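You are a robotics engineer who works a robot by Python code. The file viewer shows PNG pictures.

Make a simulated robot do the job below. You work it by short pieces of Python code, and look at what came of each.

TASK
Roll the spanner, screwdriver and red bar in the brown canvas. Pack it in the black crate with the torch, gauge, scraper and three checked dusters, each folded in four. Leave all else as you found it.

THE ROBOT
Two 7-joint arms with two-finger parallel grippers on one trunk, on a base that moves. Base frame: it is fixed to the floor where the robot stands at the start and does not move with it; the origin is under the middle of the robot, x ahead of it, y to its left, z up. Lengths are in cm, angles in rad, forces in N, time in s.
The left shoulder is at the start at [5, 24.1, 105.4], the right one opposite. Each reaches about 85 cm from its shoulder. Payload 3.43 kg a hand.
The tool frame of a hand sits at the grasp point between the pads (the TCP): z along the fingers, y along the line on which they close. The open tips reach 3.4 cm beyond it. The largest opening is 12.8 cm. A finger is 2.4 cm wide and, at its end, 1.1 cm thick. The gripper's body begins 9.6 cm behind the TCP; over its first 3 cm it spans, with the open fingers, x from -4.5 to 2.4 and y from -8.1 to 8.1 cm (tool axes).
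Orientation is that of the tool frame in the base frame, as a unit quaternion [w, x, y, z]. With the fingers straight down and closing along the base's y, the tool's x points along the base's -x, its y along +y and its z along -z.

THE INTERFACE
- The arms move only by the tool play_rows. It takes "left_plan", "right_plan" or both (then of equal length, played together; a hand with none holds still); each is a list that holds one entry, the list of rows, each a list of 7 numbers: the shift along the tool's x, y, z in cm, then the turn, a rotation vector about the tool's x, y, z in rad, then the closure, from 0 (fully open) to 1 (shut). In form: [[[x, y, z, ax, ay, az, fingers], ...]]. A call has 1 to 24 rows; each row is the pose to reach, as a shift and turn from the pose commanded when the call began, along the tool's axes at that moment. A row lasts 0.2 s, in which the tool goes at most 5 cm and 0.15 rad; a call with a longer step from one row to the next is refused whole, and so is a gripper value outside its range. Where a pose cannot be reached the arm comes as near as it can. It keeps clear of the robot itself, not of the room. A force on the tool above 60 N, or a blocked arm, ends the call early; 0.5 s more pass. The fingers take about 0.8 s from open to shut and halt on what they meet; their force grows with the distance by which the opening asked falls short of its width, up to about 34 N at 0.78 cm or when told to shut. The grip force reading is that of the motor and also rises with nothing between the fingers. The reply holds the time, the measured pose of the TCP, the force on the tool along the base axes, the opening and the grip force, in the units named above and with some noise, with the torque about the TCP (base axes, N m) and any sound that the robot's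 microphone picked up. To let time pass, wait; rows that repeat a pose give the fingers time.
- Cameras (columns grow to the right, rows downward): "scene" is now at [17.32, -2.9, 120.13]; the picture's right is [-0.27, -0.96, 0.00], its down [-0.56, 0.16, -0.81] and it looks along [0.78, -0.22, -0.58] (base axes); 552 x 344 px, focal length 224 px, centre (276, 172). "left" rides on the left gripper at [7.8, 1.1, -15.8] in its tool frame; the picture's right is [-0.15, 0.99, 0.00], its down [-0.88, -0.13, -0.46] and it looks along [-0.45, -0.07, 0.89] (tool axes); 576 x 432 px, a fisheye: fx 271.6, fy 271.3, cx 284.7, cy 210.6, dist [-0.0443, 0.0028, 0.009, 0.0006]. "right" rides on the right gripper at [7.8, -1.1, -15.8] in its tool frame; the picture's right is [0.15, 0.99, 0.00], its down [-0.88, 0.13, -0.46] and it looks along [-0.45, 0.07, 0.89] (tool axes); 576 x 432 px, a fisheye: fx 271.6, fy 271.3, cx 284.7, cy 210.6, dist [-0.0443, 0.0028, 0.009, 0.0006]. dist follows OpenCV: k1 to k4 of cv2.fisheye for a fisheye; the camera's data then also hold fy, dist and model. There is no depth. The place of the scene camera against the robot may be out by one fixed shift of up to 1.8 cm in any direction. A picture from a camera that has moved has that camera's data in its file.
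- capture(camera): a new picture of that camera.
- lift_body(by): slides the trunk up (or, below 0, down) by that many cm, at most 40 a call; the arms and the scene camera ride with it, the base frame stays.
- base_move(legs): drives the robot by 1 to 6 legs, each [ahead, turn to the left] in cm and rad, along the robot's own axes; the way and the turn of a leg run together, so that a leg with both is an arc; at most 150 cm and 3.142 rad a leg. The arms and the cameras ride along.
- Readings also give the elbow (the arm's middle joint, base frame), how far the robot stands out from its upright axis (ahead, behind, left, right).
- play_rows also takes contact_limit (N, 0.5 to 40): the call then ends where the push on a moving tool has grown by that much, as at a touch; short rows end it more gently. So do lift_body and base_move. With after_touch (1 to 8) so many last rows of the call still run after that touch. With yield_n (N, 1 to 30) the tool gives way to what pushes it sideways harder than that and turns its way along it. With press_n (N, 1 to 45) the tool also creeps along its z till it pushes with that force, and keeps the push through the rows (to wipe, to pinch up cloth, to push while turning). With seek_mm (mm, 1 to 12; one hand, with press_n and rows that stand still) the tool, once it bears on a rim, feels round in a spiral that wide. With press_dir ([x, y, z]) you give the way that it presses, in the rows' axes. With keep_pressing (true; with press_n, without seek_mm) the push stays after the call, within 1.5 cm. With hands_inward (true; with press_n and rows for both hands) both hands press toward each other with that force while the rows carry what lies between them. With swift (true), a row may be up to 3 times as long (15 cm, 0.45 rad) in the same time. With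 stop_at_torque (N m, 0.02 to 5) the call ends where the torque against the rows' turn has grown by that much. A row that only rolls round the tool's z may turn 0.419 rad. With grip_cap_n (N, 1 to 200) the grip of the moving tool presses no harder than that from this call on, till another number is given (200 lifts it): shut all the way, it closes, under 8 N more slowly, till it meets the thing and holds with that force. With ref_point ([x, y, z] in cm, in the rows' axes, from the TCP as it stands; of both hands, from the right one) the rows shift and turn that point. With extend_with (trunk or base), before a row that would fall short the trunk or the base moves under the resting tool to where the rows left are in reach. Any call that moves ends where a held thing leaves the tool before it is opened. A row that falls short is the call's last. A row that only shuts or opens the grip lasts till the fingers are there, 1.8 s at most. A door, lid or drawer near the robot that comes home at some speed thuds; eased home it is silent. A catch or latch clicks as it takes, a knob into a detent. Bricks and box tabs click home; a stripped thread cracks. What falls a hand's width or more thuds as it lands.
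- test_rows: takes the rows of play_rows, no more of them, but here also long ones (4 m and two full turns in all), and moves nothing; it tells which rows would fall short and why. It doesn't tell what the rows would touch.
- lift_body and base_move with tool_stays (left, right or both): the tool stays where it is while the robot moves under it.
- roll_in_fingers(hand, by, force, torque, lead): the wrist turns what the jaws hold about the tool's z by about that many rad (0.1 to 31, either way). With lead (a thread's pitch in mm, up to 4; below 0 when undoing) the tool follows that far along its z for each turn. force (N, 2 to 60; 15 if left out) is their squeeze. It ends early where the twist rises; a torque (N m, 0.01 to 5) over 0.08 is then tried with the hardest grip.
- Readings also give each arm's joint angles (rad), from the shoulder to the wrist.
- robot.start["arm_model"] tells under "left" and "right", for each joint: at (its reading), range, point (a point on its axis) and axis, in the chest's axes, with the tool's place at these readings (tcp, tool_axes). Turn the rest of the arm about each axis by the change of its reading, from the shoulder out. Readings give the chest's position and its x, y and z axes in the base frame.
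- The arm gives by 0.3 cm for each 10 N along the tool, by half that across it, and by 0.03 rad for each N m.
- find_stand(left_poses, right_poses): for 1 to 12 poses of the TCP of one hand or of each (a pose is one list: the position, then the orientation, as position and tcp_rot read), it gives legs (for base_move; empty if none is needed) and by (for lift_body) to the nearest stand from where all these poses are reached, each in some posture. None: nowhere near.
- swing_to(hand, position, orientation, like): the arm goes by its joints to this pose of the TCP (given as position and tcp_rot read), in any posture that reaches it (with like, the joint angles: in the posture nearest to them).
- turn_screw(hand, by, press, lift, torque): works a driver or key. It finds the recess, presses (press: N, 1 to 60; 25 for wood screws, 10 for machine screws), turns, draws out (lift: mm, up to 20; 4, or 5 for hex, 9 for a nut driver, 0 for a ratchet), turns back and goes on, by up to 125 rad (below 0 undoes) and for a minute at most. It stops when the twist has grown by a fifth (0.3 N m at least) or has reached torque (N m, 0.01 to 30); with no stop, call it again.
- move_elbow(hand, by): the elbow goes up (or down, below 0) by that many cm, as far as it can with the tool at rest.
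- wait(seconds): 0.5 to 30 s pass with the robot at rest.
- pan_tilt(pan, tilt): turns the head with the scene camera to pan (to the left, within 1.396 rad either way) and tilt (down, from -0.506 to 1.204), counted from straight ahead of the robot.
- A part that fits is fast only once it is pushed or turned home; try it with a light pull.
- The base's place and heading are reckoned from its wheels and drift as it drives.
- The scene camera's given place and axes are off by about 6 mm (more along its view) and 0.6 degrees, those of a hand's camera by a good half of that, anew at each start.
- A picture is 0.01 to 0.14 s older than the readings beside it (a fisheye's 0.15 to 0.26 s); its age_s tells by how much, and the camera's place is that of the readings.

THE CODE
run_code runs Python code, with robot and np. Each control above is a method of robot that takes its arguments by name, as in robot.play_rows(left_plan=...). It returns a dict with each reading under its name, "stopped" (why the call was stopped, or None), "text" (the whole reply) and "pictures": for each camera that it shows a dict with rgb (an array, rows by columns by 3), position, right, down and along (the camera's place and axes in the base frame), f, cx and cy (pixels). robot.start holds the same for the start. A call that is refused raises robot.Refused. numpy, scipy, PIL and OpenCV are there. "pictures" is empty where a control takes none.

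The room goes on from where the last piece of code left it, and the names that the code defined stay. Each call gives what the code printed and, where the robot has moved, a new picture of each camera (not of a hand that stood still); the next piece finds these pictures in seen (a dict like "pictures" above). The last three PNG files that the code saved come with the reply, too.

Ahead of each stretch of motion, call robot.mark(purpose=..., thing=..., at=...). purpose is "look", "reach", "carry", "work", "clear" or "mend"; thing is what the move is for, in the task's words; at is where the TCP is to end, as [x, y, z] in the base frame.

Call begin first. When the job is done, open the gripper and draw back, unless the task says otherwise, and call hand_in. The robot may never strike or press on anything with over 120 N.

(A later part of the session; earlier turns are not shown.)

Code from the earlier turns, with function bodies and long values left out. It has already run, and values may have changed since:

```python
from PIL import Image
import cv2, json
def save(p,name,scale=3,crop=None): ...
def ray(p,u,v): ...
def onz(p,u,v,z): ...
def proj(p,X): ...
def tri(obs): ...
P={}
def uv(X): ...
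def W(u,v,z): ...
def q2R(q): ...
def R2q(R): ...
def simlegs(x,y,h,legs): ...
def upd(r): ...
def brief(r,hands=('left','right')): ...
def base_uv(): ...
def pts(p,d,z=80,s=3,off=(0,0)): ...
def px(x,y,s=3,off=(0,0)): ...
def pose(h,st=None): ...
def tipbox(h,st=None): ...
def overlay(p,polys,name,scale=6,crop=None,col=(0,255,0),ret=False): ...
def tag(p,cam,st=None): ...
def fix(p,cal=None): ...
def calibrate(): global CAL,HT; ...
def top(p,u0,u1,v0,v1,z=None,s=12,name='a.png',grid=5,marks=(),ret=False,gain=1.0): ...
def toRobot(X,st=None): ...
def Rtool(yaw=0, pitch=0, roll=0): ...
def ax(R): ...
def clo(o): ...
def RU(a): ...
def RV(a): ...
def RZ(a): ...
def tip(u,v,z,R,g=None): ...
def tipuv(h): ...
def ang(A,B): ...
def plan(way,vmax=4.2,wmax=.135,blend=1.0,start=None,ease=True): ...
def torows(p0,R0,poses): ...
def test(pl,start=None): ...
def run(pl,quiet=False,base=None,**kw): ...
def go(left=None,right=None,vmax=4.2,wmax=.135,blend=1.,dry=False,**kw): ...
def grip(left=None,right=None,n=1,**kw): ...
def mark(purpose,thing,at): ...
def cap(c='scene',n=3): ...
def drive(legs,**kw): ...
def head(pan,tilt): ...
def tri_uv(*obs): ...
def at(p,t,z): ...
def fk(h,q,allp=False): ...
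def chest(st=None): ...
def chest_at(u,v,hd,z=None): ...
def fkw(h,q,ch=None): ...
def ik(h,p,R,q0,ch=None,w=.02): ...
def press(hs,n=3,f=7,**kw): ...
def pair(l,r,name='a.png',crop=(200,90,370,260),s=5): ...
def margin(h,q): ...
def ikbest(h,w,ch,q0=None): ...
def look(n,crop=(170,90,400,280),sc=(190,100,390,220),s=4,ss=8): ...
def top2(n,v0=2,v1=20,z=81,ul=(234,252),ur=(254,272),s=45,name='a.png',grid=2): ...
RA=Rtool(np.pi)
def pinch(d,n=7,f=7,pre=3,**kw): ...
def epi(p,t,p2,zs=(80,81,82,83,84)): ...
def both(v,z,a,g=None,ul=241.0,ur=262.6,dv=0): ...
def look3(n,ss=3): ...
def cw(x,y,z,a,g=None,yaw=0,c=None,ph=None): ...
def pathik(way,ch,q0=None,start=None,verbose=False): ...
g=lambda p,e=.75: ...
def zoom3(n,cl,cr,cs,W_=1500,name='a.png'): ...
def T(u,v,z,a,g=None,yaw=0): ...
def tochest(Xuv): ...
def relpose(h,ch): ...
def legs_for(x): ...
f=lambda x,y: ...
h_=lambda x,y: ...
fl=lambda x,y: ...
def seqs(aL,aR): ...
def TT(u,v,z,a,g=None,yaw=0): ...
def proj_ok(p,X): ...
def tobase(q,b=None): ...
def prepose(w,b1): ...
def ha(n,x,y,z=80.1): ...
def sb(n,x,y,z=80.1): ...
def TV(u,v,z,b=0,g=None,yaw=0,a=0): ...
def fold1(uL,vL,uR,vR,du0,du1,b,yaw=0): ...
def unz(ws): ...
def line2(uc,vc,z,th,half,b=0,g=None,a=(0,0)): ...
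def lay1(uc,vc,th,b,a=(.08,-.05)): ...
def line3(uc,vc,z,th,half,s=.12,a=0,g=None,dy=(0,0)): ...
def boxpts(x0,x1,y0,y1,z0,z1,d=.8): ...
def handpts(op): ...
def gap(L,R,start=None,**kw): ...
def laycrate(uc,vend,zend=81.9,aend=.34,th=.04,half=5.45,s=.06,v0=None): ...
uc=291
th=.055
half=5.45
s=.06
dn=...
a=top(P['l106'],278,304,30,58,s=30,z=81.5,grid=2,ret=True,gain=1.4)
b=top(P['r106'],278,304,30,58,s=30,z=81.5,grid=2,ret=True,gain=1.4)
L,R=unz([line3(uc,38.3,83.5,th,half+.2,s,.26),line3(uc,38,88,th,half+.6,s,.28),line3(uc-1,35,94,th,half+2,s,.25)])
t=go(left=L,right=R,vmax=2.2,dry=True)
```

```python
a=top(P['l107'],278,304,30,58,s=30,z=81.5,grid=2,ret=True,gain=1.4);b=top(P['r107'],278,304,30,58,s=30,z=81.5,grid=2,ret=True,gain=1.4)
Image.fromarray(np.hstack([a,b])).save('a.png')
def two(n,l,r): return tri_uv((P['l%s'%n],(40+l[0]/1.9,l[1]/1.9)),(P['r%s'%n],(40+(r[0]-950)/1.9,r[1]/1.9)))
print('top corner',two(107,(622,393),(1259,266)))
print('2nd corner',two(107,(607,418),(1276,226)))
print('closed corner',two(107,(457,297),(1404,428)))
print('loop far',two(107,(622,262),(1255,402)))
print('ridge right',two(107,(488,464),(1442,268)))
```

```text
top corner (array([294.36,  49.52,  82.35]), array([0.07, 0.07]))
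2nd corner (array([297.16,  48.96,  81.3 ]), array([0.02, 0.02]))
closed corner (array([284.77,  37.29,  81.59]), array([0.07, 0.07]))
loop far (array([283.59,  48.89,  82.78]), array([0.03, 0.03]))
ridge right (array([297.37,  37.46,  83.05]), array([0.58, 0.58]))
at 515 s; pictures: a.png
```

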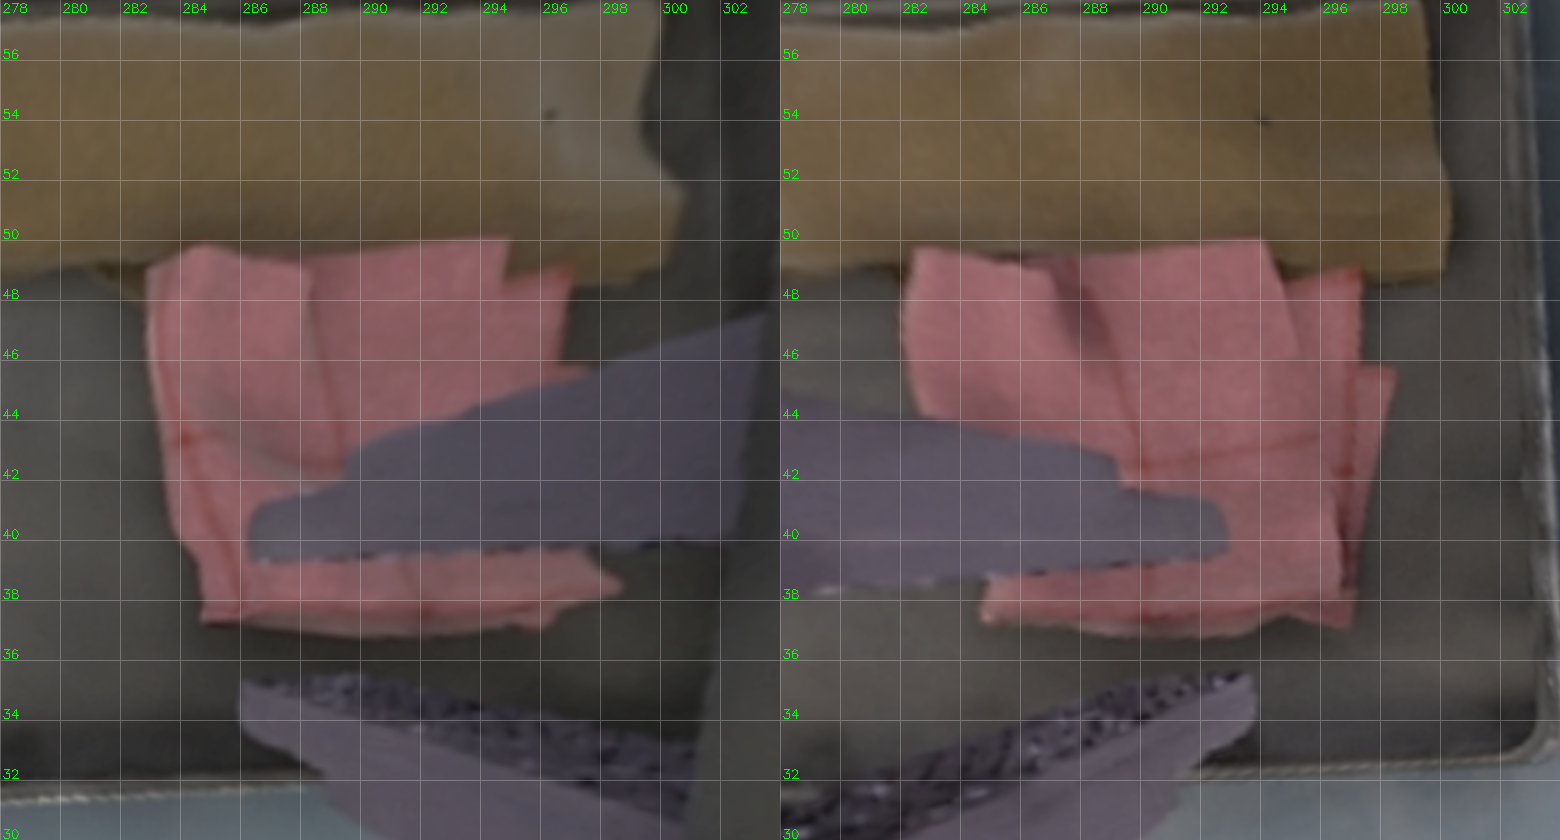

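```python
X=W(198,42,82);Lk=[]
for k,p in P.items():
    z,d,x,y=proj_ok(p,X)
    if z>0 and abs(x)<1.2 and -.9<y<.5: Lk.append((round(d),k))
Lk=sorted(Lk)[:8];print(Lk)
ims=[top(P[k],182,214,26,58,s=20,z=82,grid=4,ret=True,gain=1.0) for d,k in Lk[:6]]
Image.fromarray(np.vstack([np.hstack(ims[:3]),np.hstack(ims[3:6])])).save('a.png')
```

```text
[(24, 'l9'), (32, 'l8'), (64, 'l81'), (68, 'l55'), (70, 'l3'), (72, 'l41'), (72, 'l42'), (75, 'l43')]
at 515 s; pictures: a.png
```

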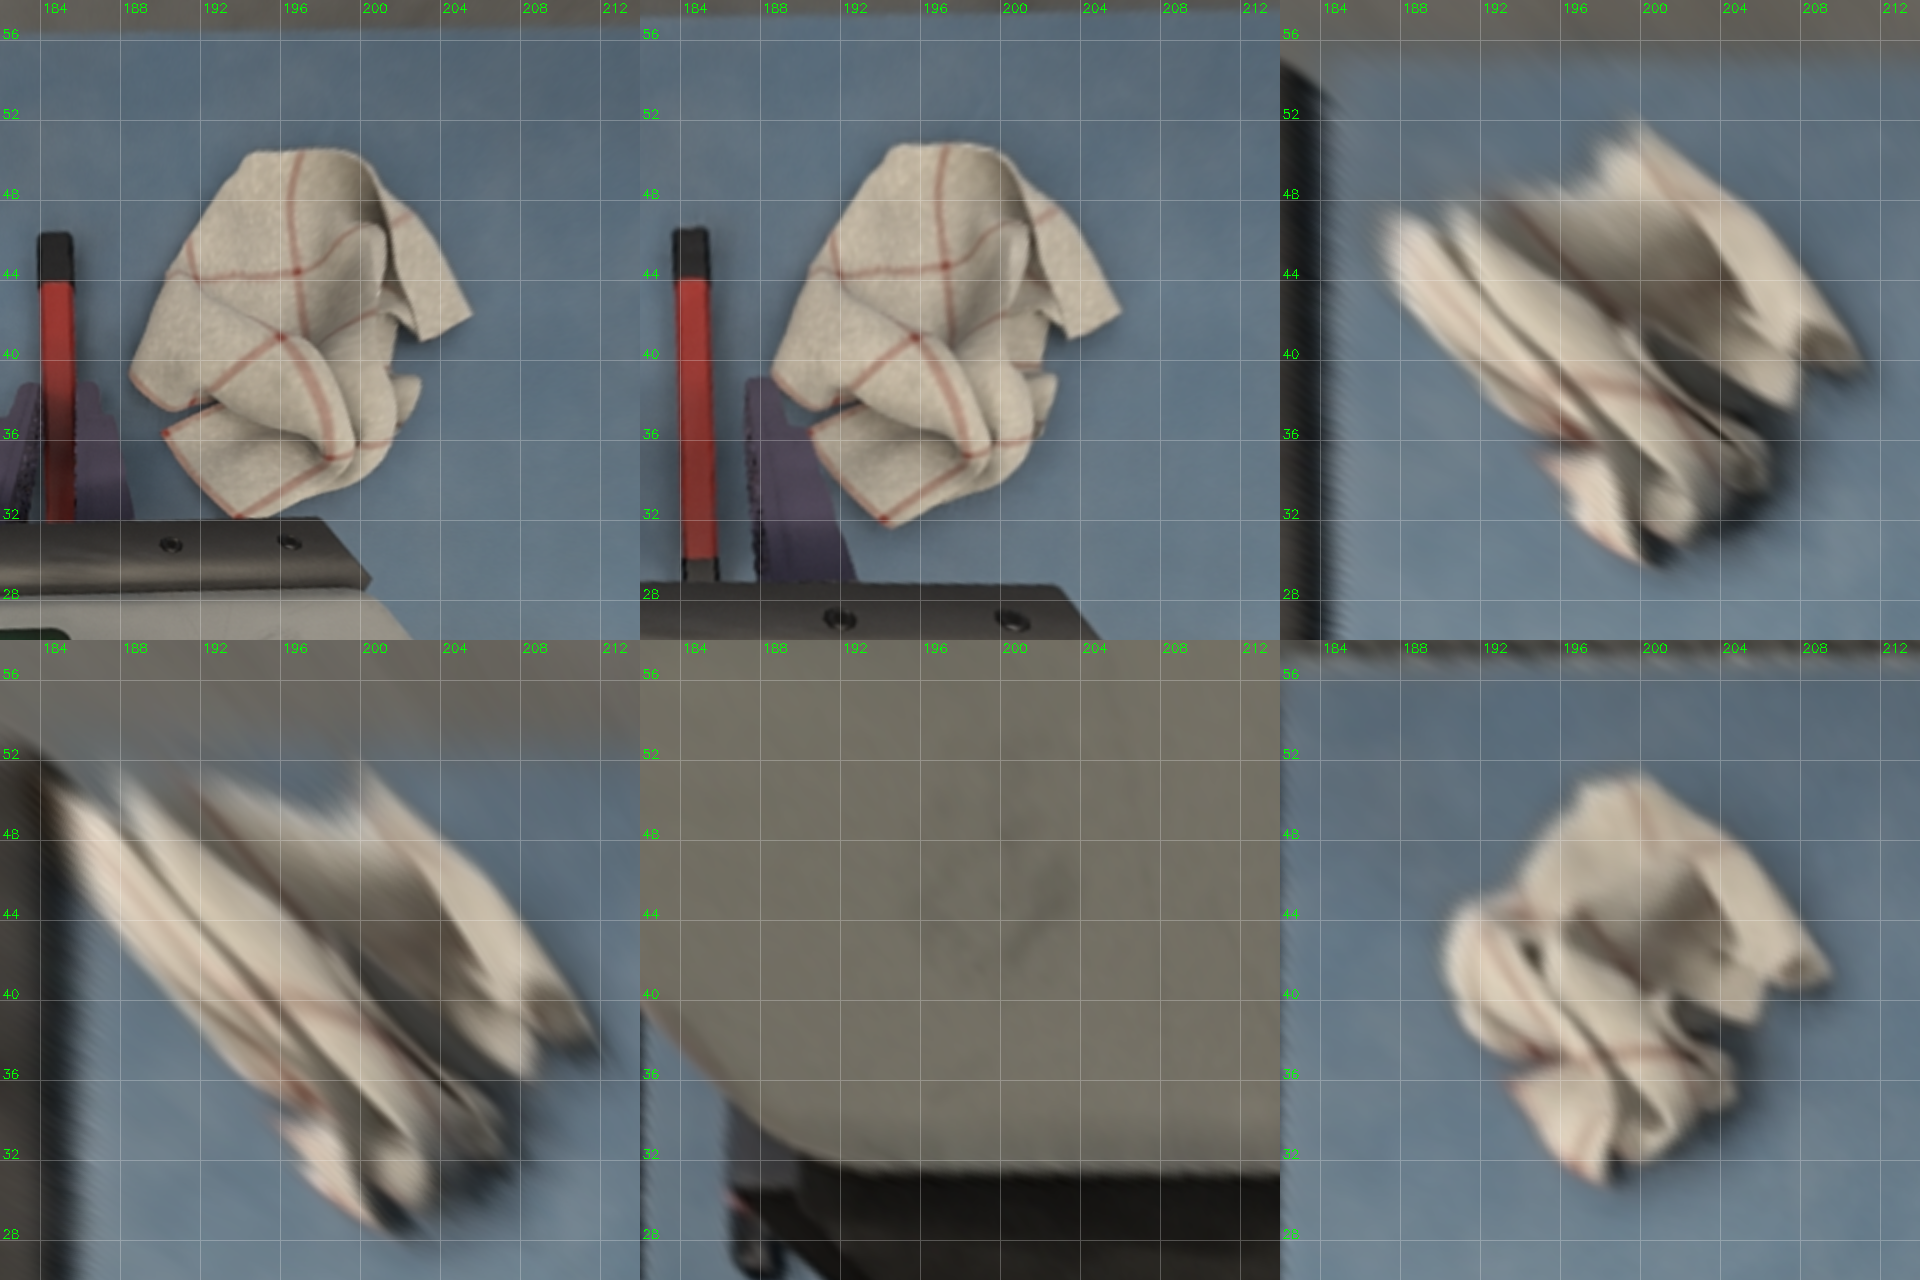

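```python
ims=[top(P[k],186,208,30,53,s=42,z=81,grid=2,ret=True,gain=1.2) for k in('l9','l8')]
Image.fromarray(np.hstack(ims)).save('a.png')
ims=[]
for k,c in (('s86',(80,50,160,95)),('s91',(50,90,130,135))):
    ims.append(cv2.resize(g(P[k],1.0)[c[1]:c[3],c[0]:c[2]],None,fx=11,fy=11,interpolation=cv2.INTER_CUBIC))
Image.fromarray(np.hstack(ims)).save('b.png')
```

```text
at 515 s; pictures: a.png, b.png
```

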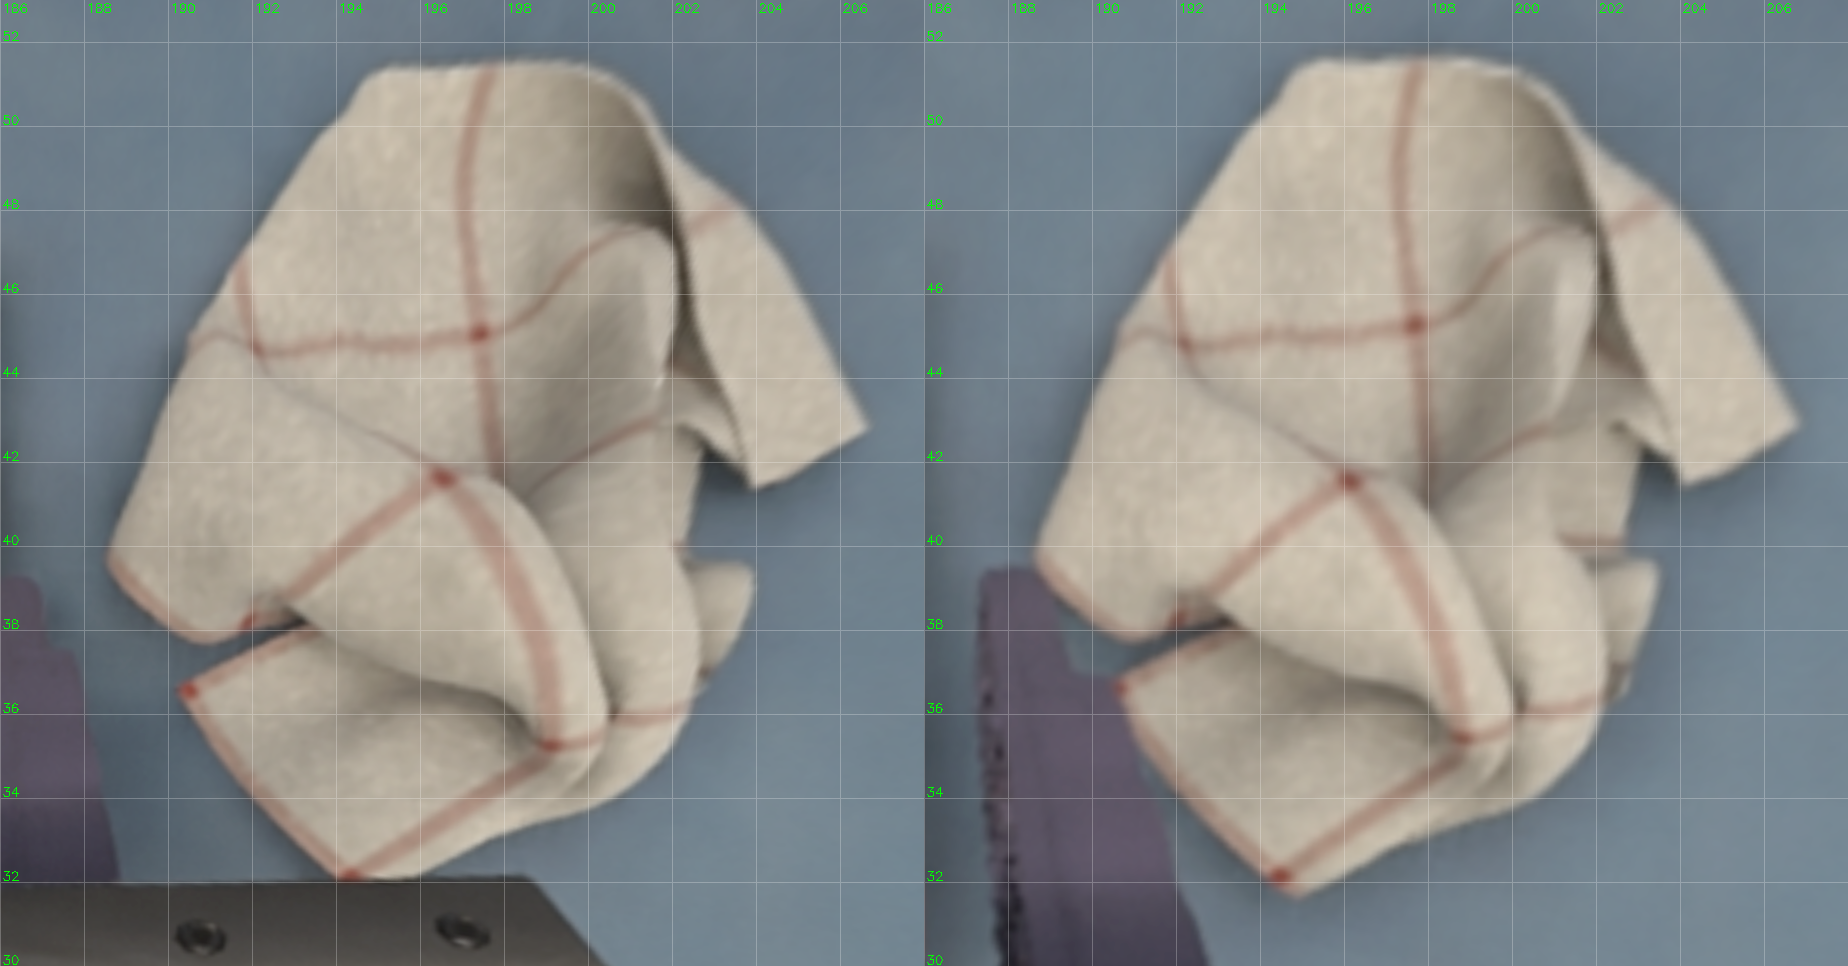

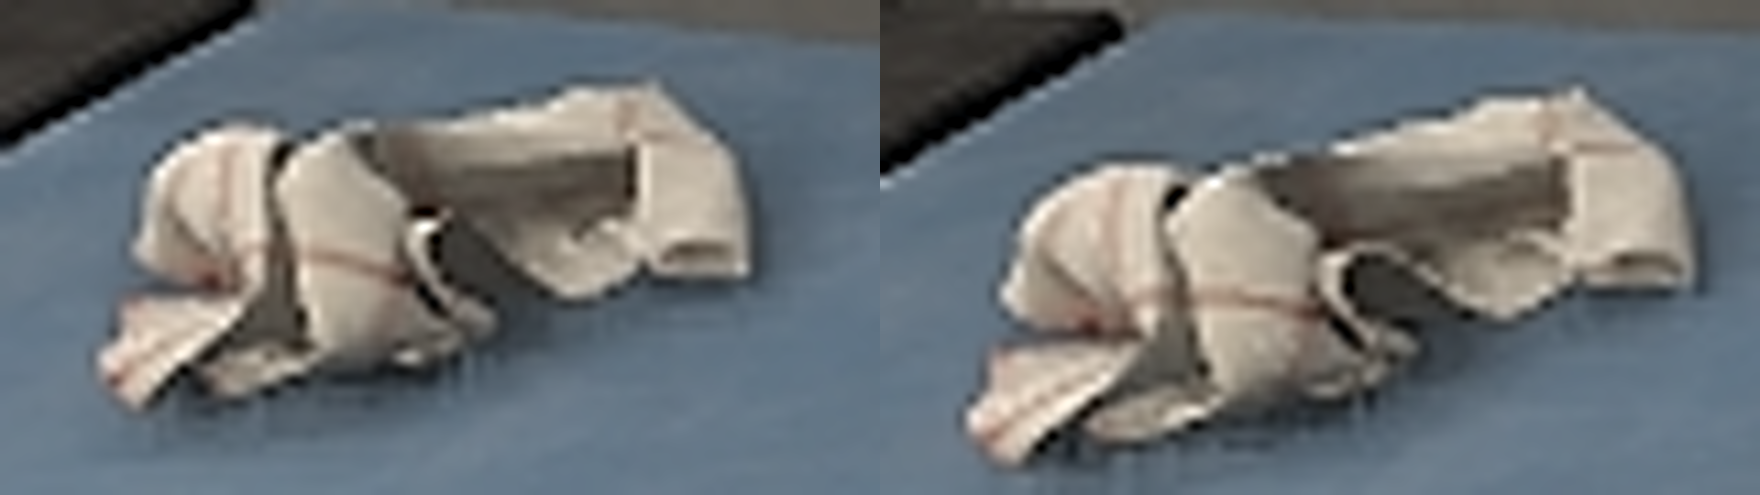

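```python
def TY(u,v,z,a,g=None,yaw=0): return tip(u,v,z,RZ(yaw)@RU(a)@RA,g)
L=[TY(262,24,98,.25,None,1.0),TY(216.2,0,92,.38,clo(6.5),.17)];R=[TY(299,24,98,.15,None,-1.0),TY(302,8,100,0,None,-.3)]
t=go(left=L,right=R,dry=True)
if 'short' not in t['text']:
    mark('reach','torch',L[-1][0])
    r=go(left=L,right=R)
    look3(108)
```

```text
20 rows; every row is in reach
t=519.8 stop=None
  left joints allow a turn about the tool's z of: [2.967, -2.967]
  right joints allow a turn about the tool's z of: [2.269, -4.189]
 left tip=[216.03   0.22  91.98] err=[-0.18  0.24 -0.02]/0.007 F=[ 1.34 -0.47  0.4 ] open=6.52 grip=0.1 q=[ 1.79  2.22 -1.23  1.86 -1.53  1.73 -0.05]
 right tip=[301.99   7.99 100.07] err=[-0.03 -0.02  0.07]/0.009 F=[-1.61  0.05  0.5 ] open=2.20 grip=0.1 q=[ 2.24  0.72 -1.74  1.71 -1.04  1.78  1.16]
at 520 s; pictures: scene, right, left, b.png, a.png
```

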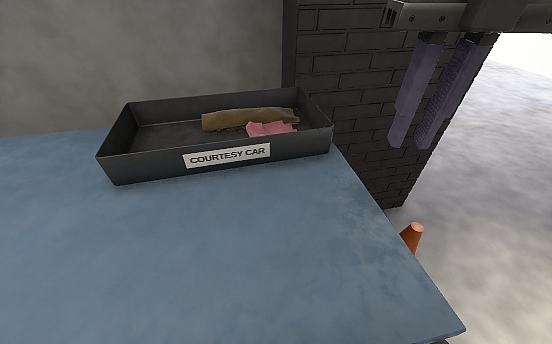

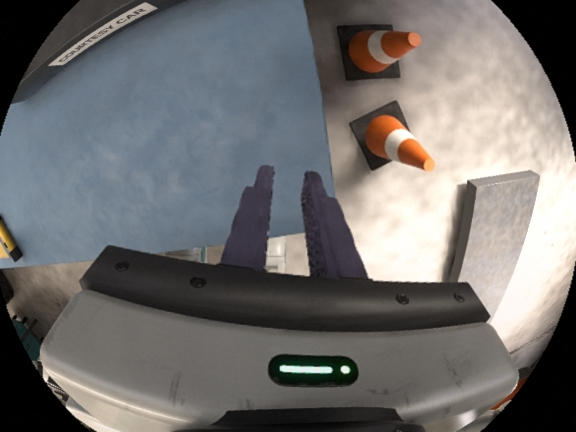

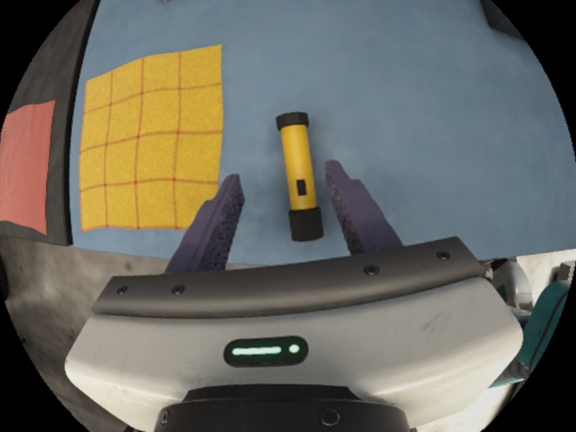

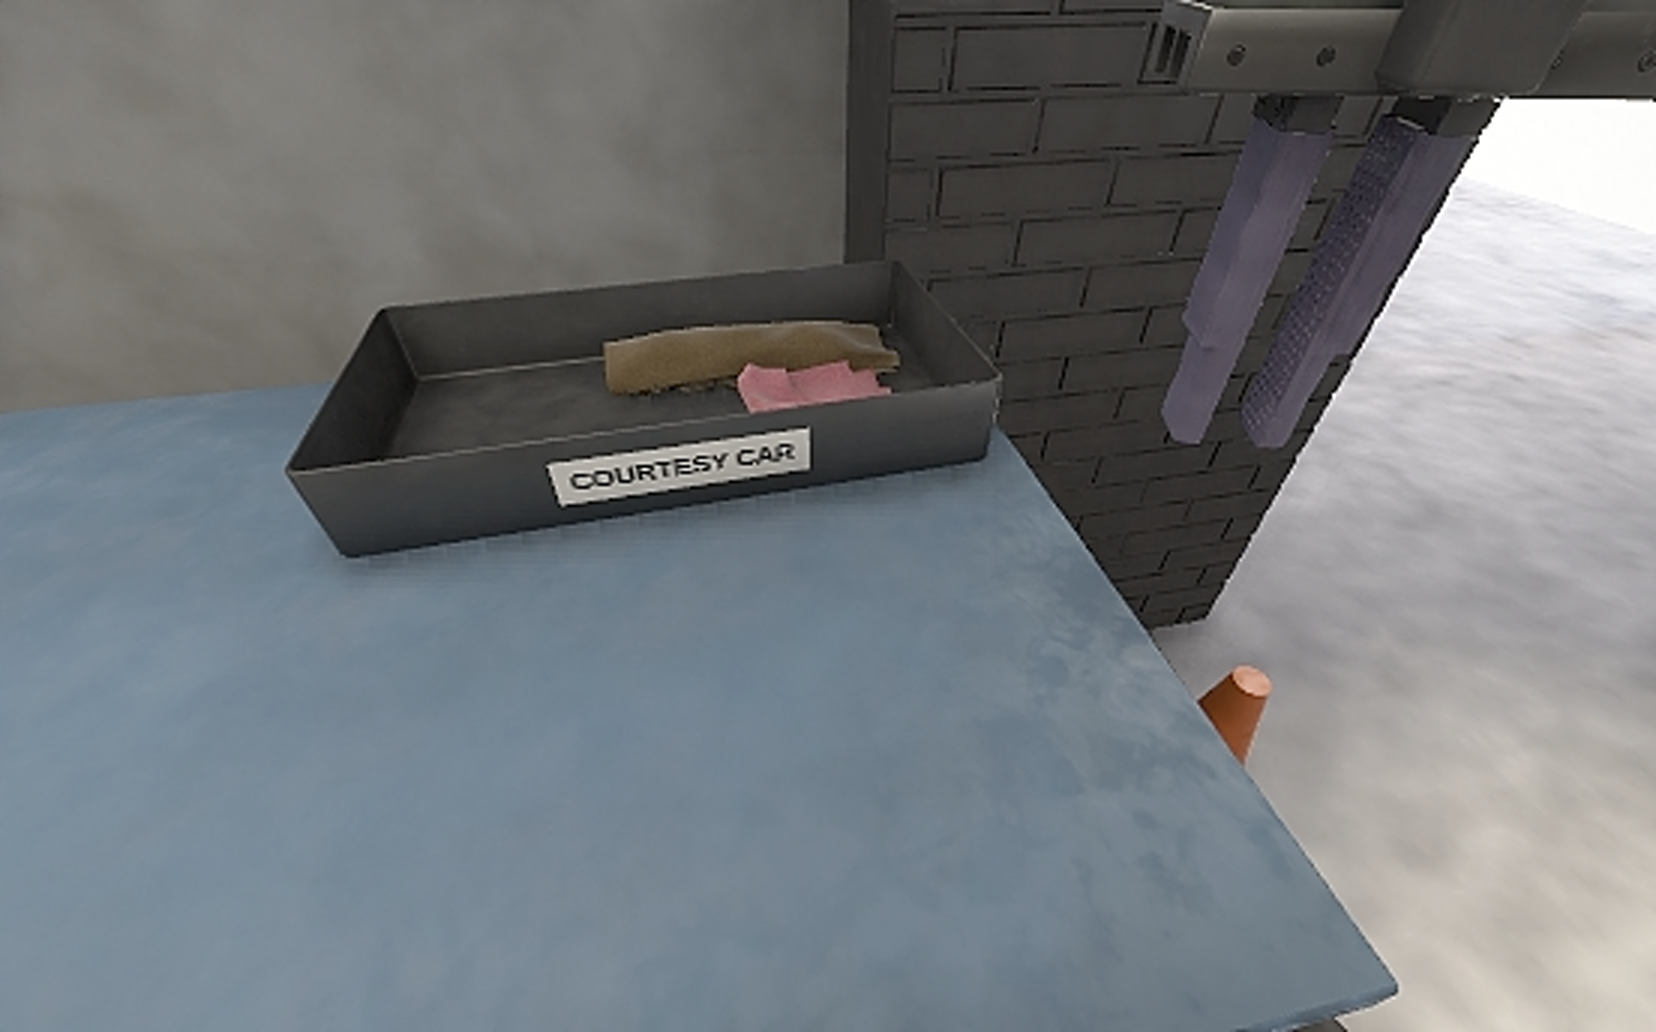

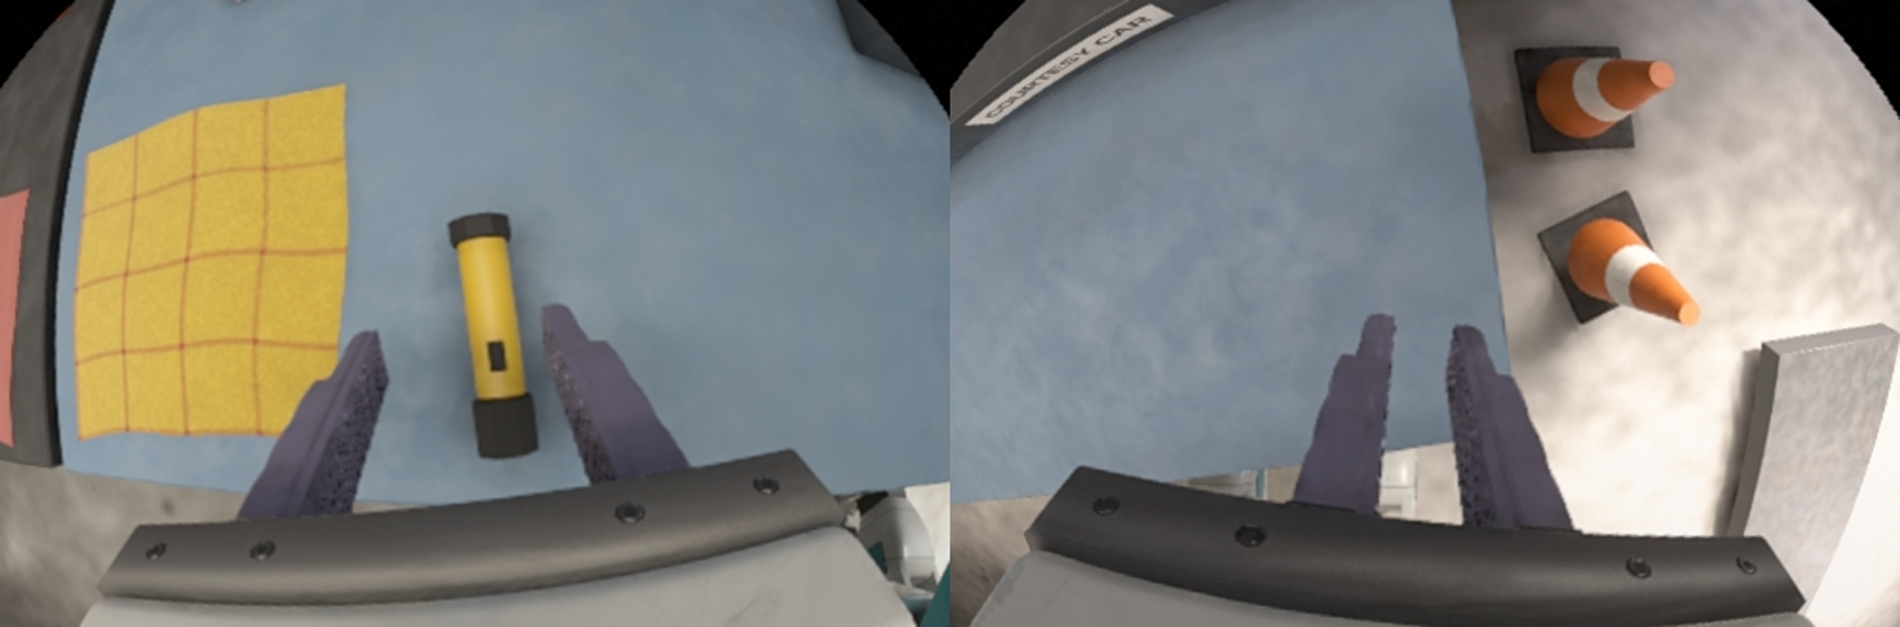

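```python
print(ha(108,479,222,82.2),ha(108,508,452,82.3),ha(108,497,356,84),'body',ha(108,467,300,82.1),ha(108,516,298,82.1))
top(P['l108'],178,228,-12,26,s=28,z=82.1,grid=2,gain=1.1,name='a.png')
print('yellow',[np.round(ha(108,*xy),1) for xy in((87,153),(346,84),(78,440),(195,110),(181,434))])
```

```text
[216.39   7.77  82.2 ] [218.47  -6.1   82.3 ] [217.62  -0.31  84.  ] body [215.78   2.95  82.1 ] [218.69   3.15  82.1 ]
yellow [array([180.9,  18.3,  80.1]), array([206.6,  19.4,  80.1]), array([181.6,  -7.8,  80.1]), array([193.5,  19.5,  80.1]), array([194.2,  -6.5,  80.1])]
at 520 s; pictures: a.png
```

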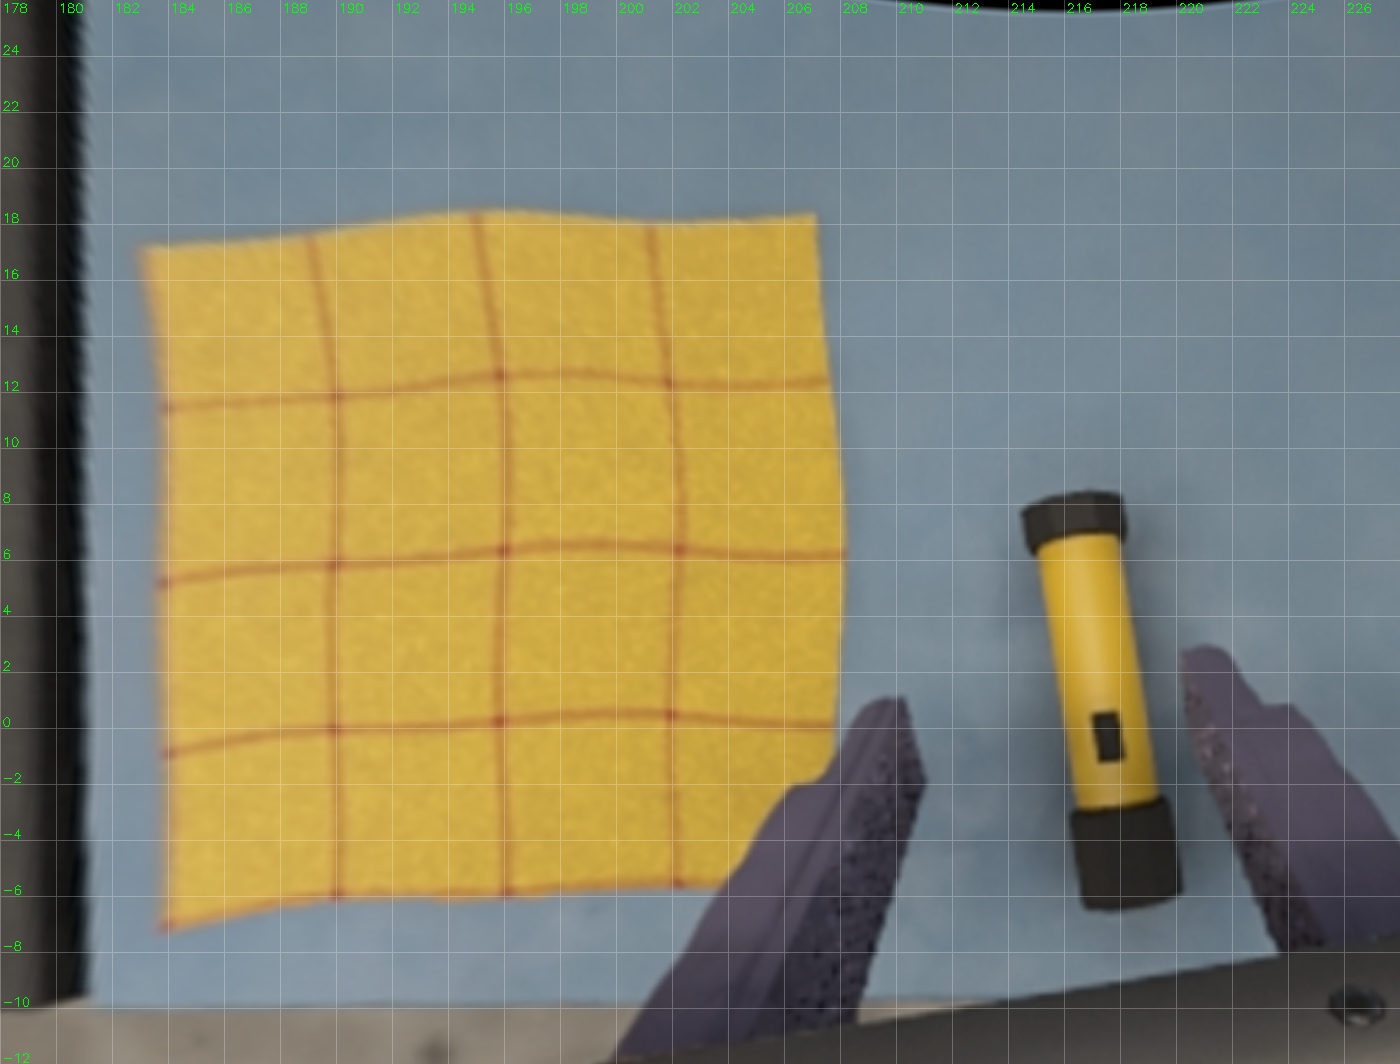

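```python
L=[TY(217.6,.4,85,.42,clo(5.5),.15),TY(217.4,1.6,80.95,.42,None,.15)]
C=[TY(217.4,1.6,86,.42,None,.15),TY(236,22,95,.42,None,.1),TY(255.6,42,94,.42,None,.055),TY(255.5,47.6,88,.42,None,.055),TY(255.5,47.8,82,.42,None,.055)]
t=go(left=L+C,dry=True,vmax=5)
if 'short' not in t['text']:
    mark('reach','torch',L[-1][0])
    r=go(left=L,vmax=2.8)
    r=grip(left=1.0,grip_cap_n=22)
    look3(109)
```

```text
20 rows; every row is in reach
t=521.3 stop=None
  left joints allow a turn about the tool's z of: [2.793, -3.142]
 left tip=[217.37   1.63  80.9 ] err=[-0.03  0.03 -0.04]/0.000 F=[ 0.94 -0.83  0.4 ] open=5.60 grip=0.1 q=[ 1.87  2.36 -1.62  1.99 -1.67  1.39 -0.07]
t=523.1 stop=None
  left_mean force: [0.71, -1.14, 0.14]
  right_mean force: [-1.05, 1.09, -0.37]
  left joints allow a turn about the tool's z of: [2.793, -3.142]
 left tip=[217.38   1.61  80.98] err=[ 0.01 -0.02  0.08]/0.000 F=[ 1.29 -0.92 -0.1 ] open=2.72 grip=20.0 q=[ 1.87  2.36 -1.62  1.99 -1.67  1.39 -0.07]
at 523 s; pictures: scene, left, b.png, a.png
```

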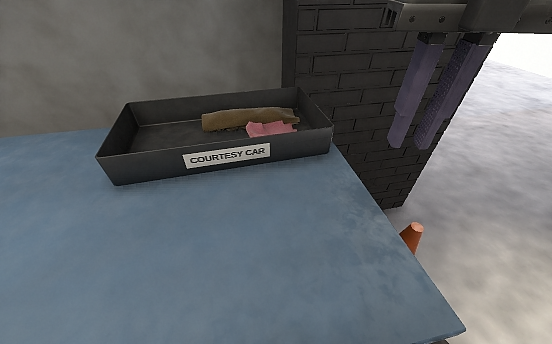

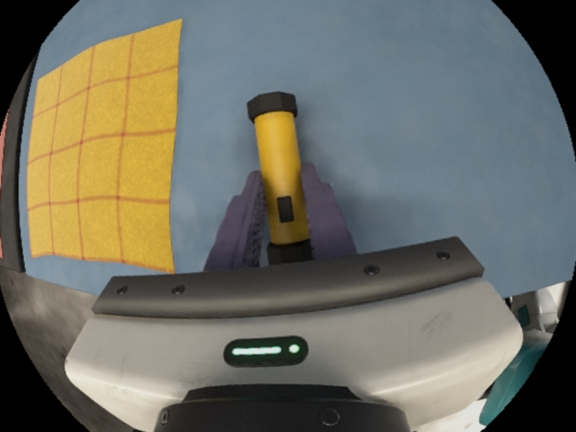

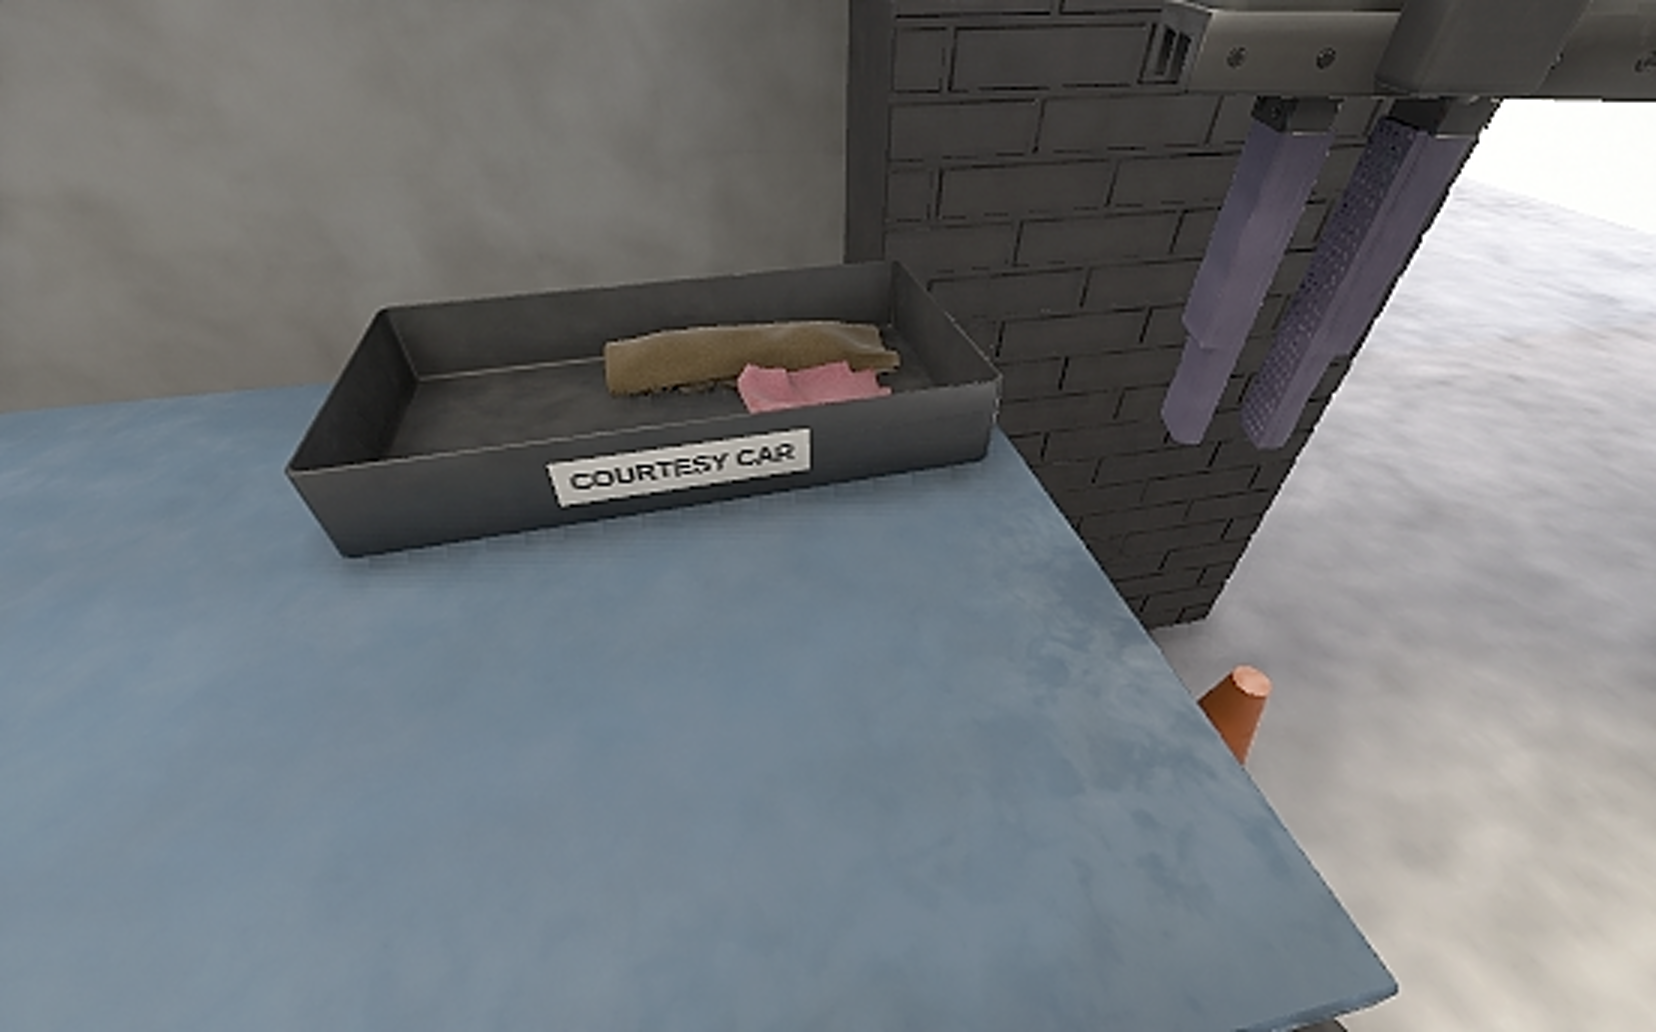

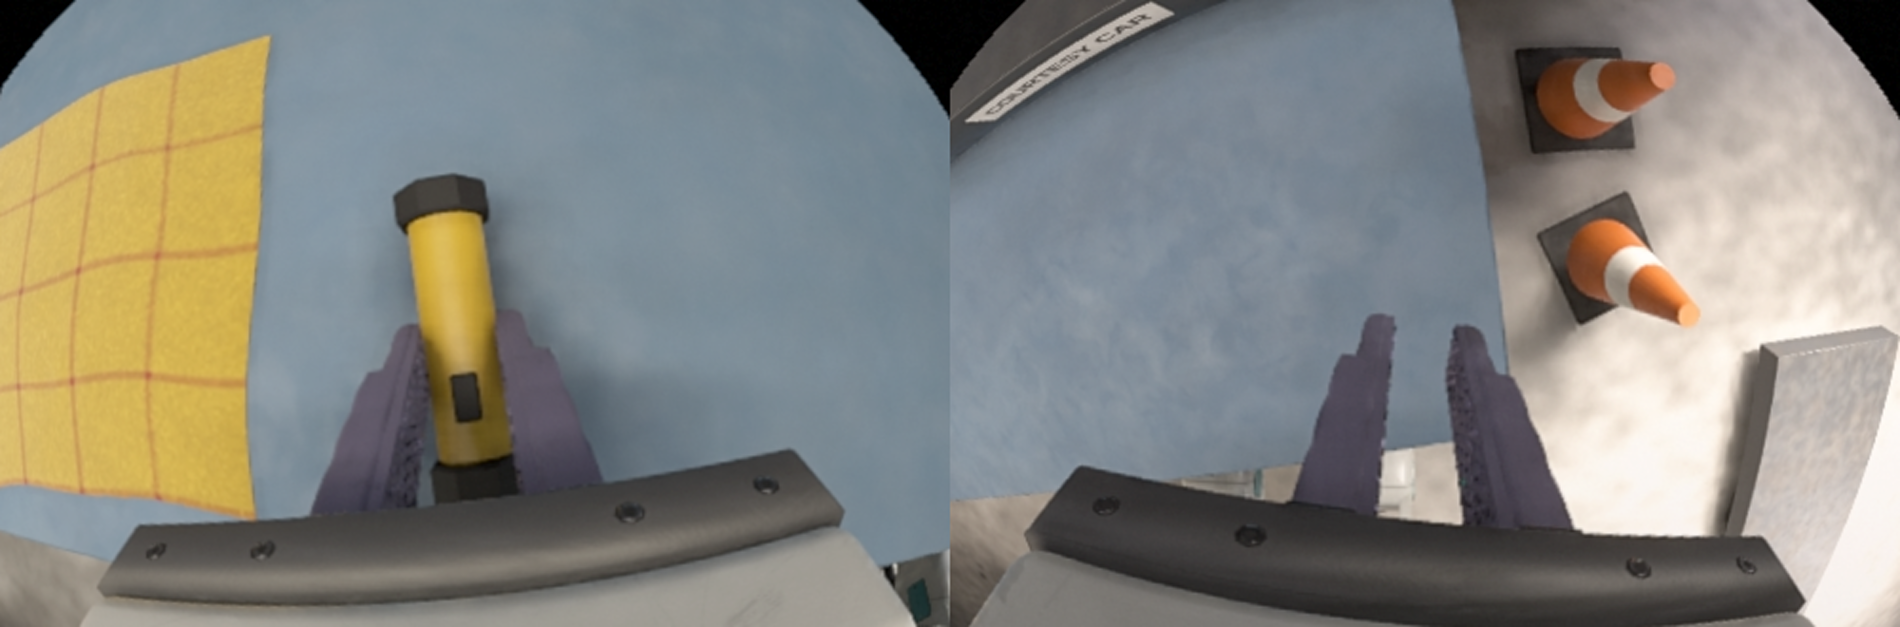

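```python
C=[TY(217.4,1.6,87,.42,None,.15),TY(236,22,95,.42,None,.1),TY(255.6,43,94,.42,None,.055),TY(255.5,46.5,90.5,.42,None,.055)]
mark('carry','torch',C[-1][0])
r=go(left=C,vmax=3.8)
look3(110)
```

```text
t=527.6 stop=None
  left joints allow a turn about the tool's z of: [3.491, -2.443]
 left tip=[255.48  46.58  90.57] err=[-0.01  0.07  0.07]/0.006 F=[ 1.64 -1.    0.4 ] open=2.72 grip=19.6 q=[ 1.7   0.48 -1.45  0.77 -1.82  1.41  0.5 ]
at 528 s; pictures: scene, left, b.png, a.png
```

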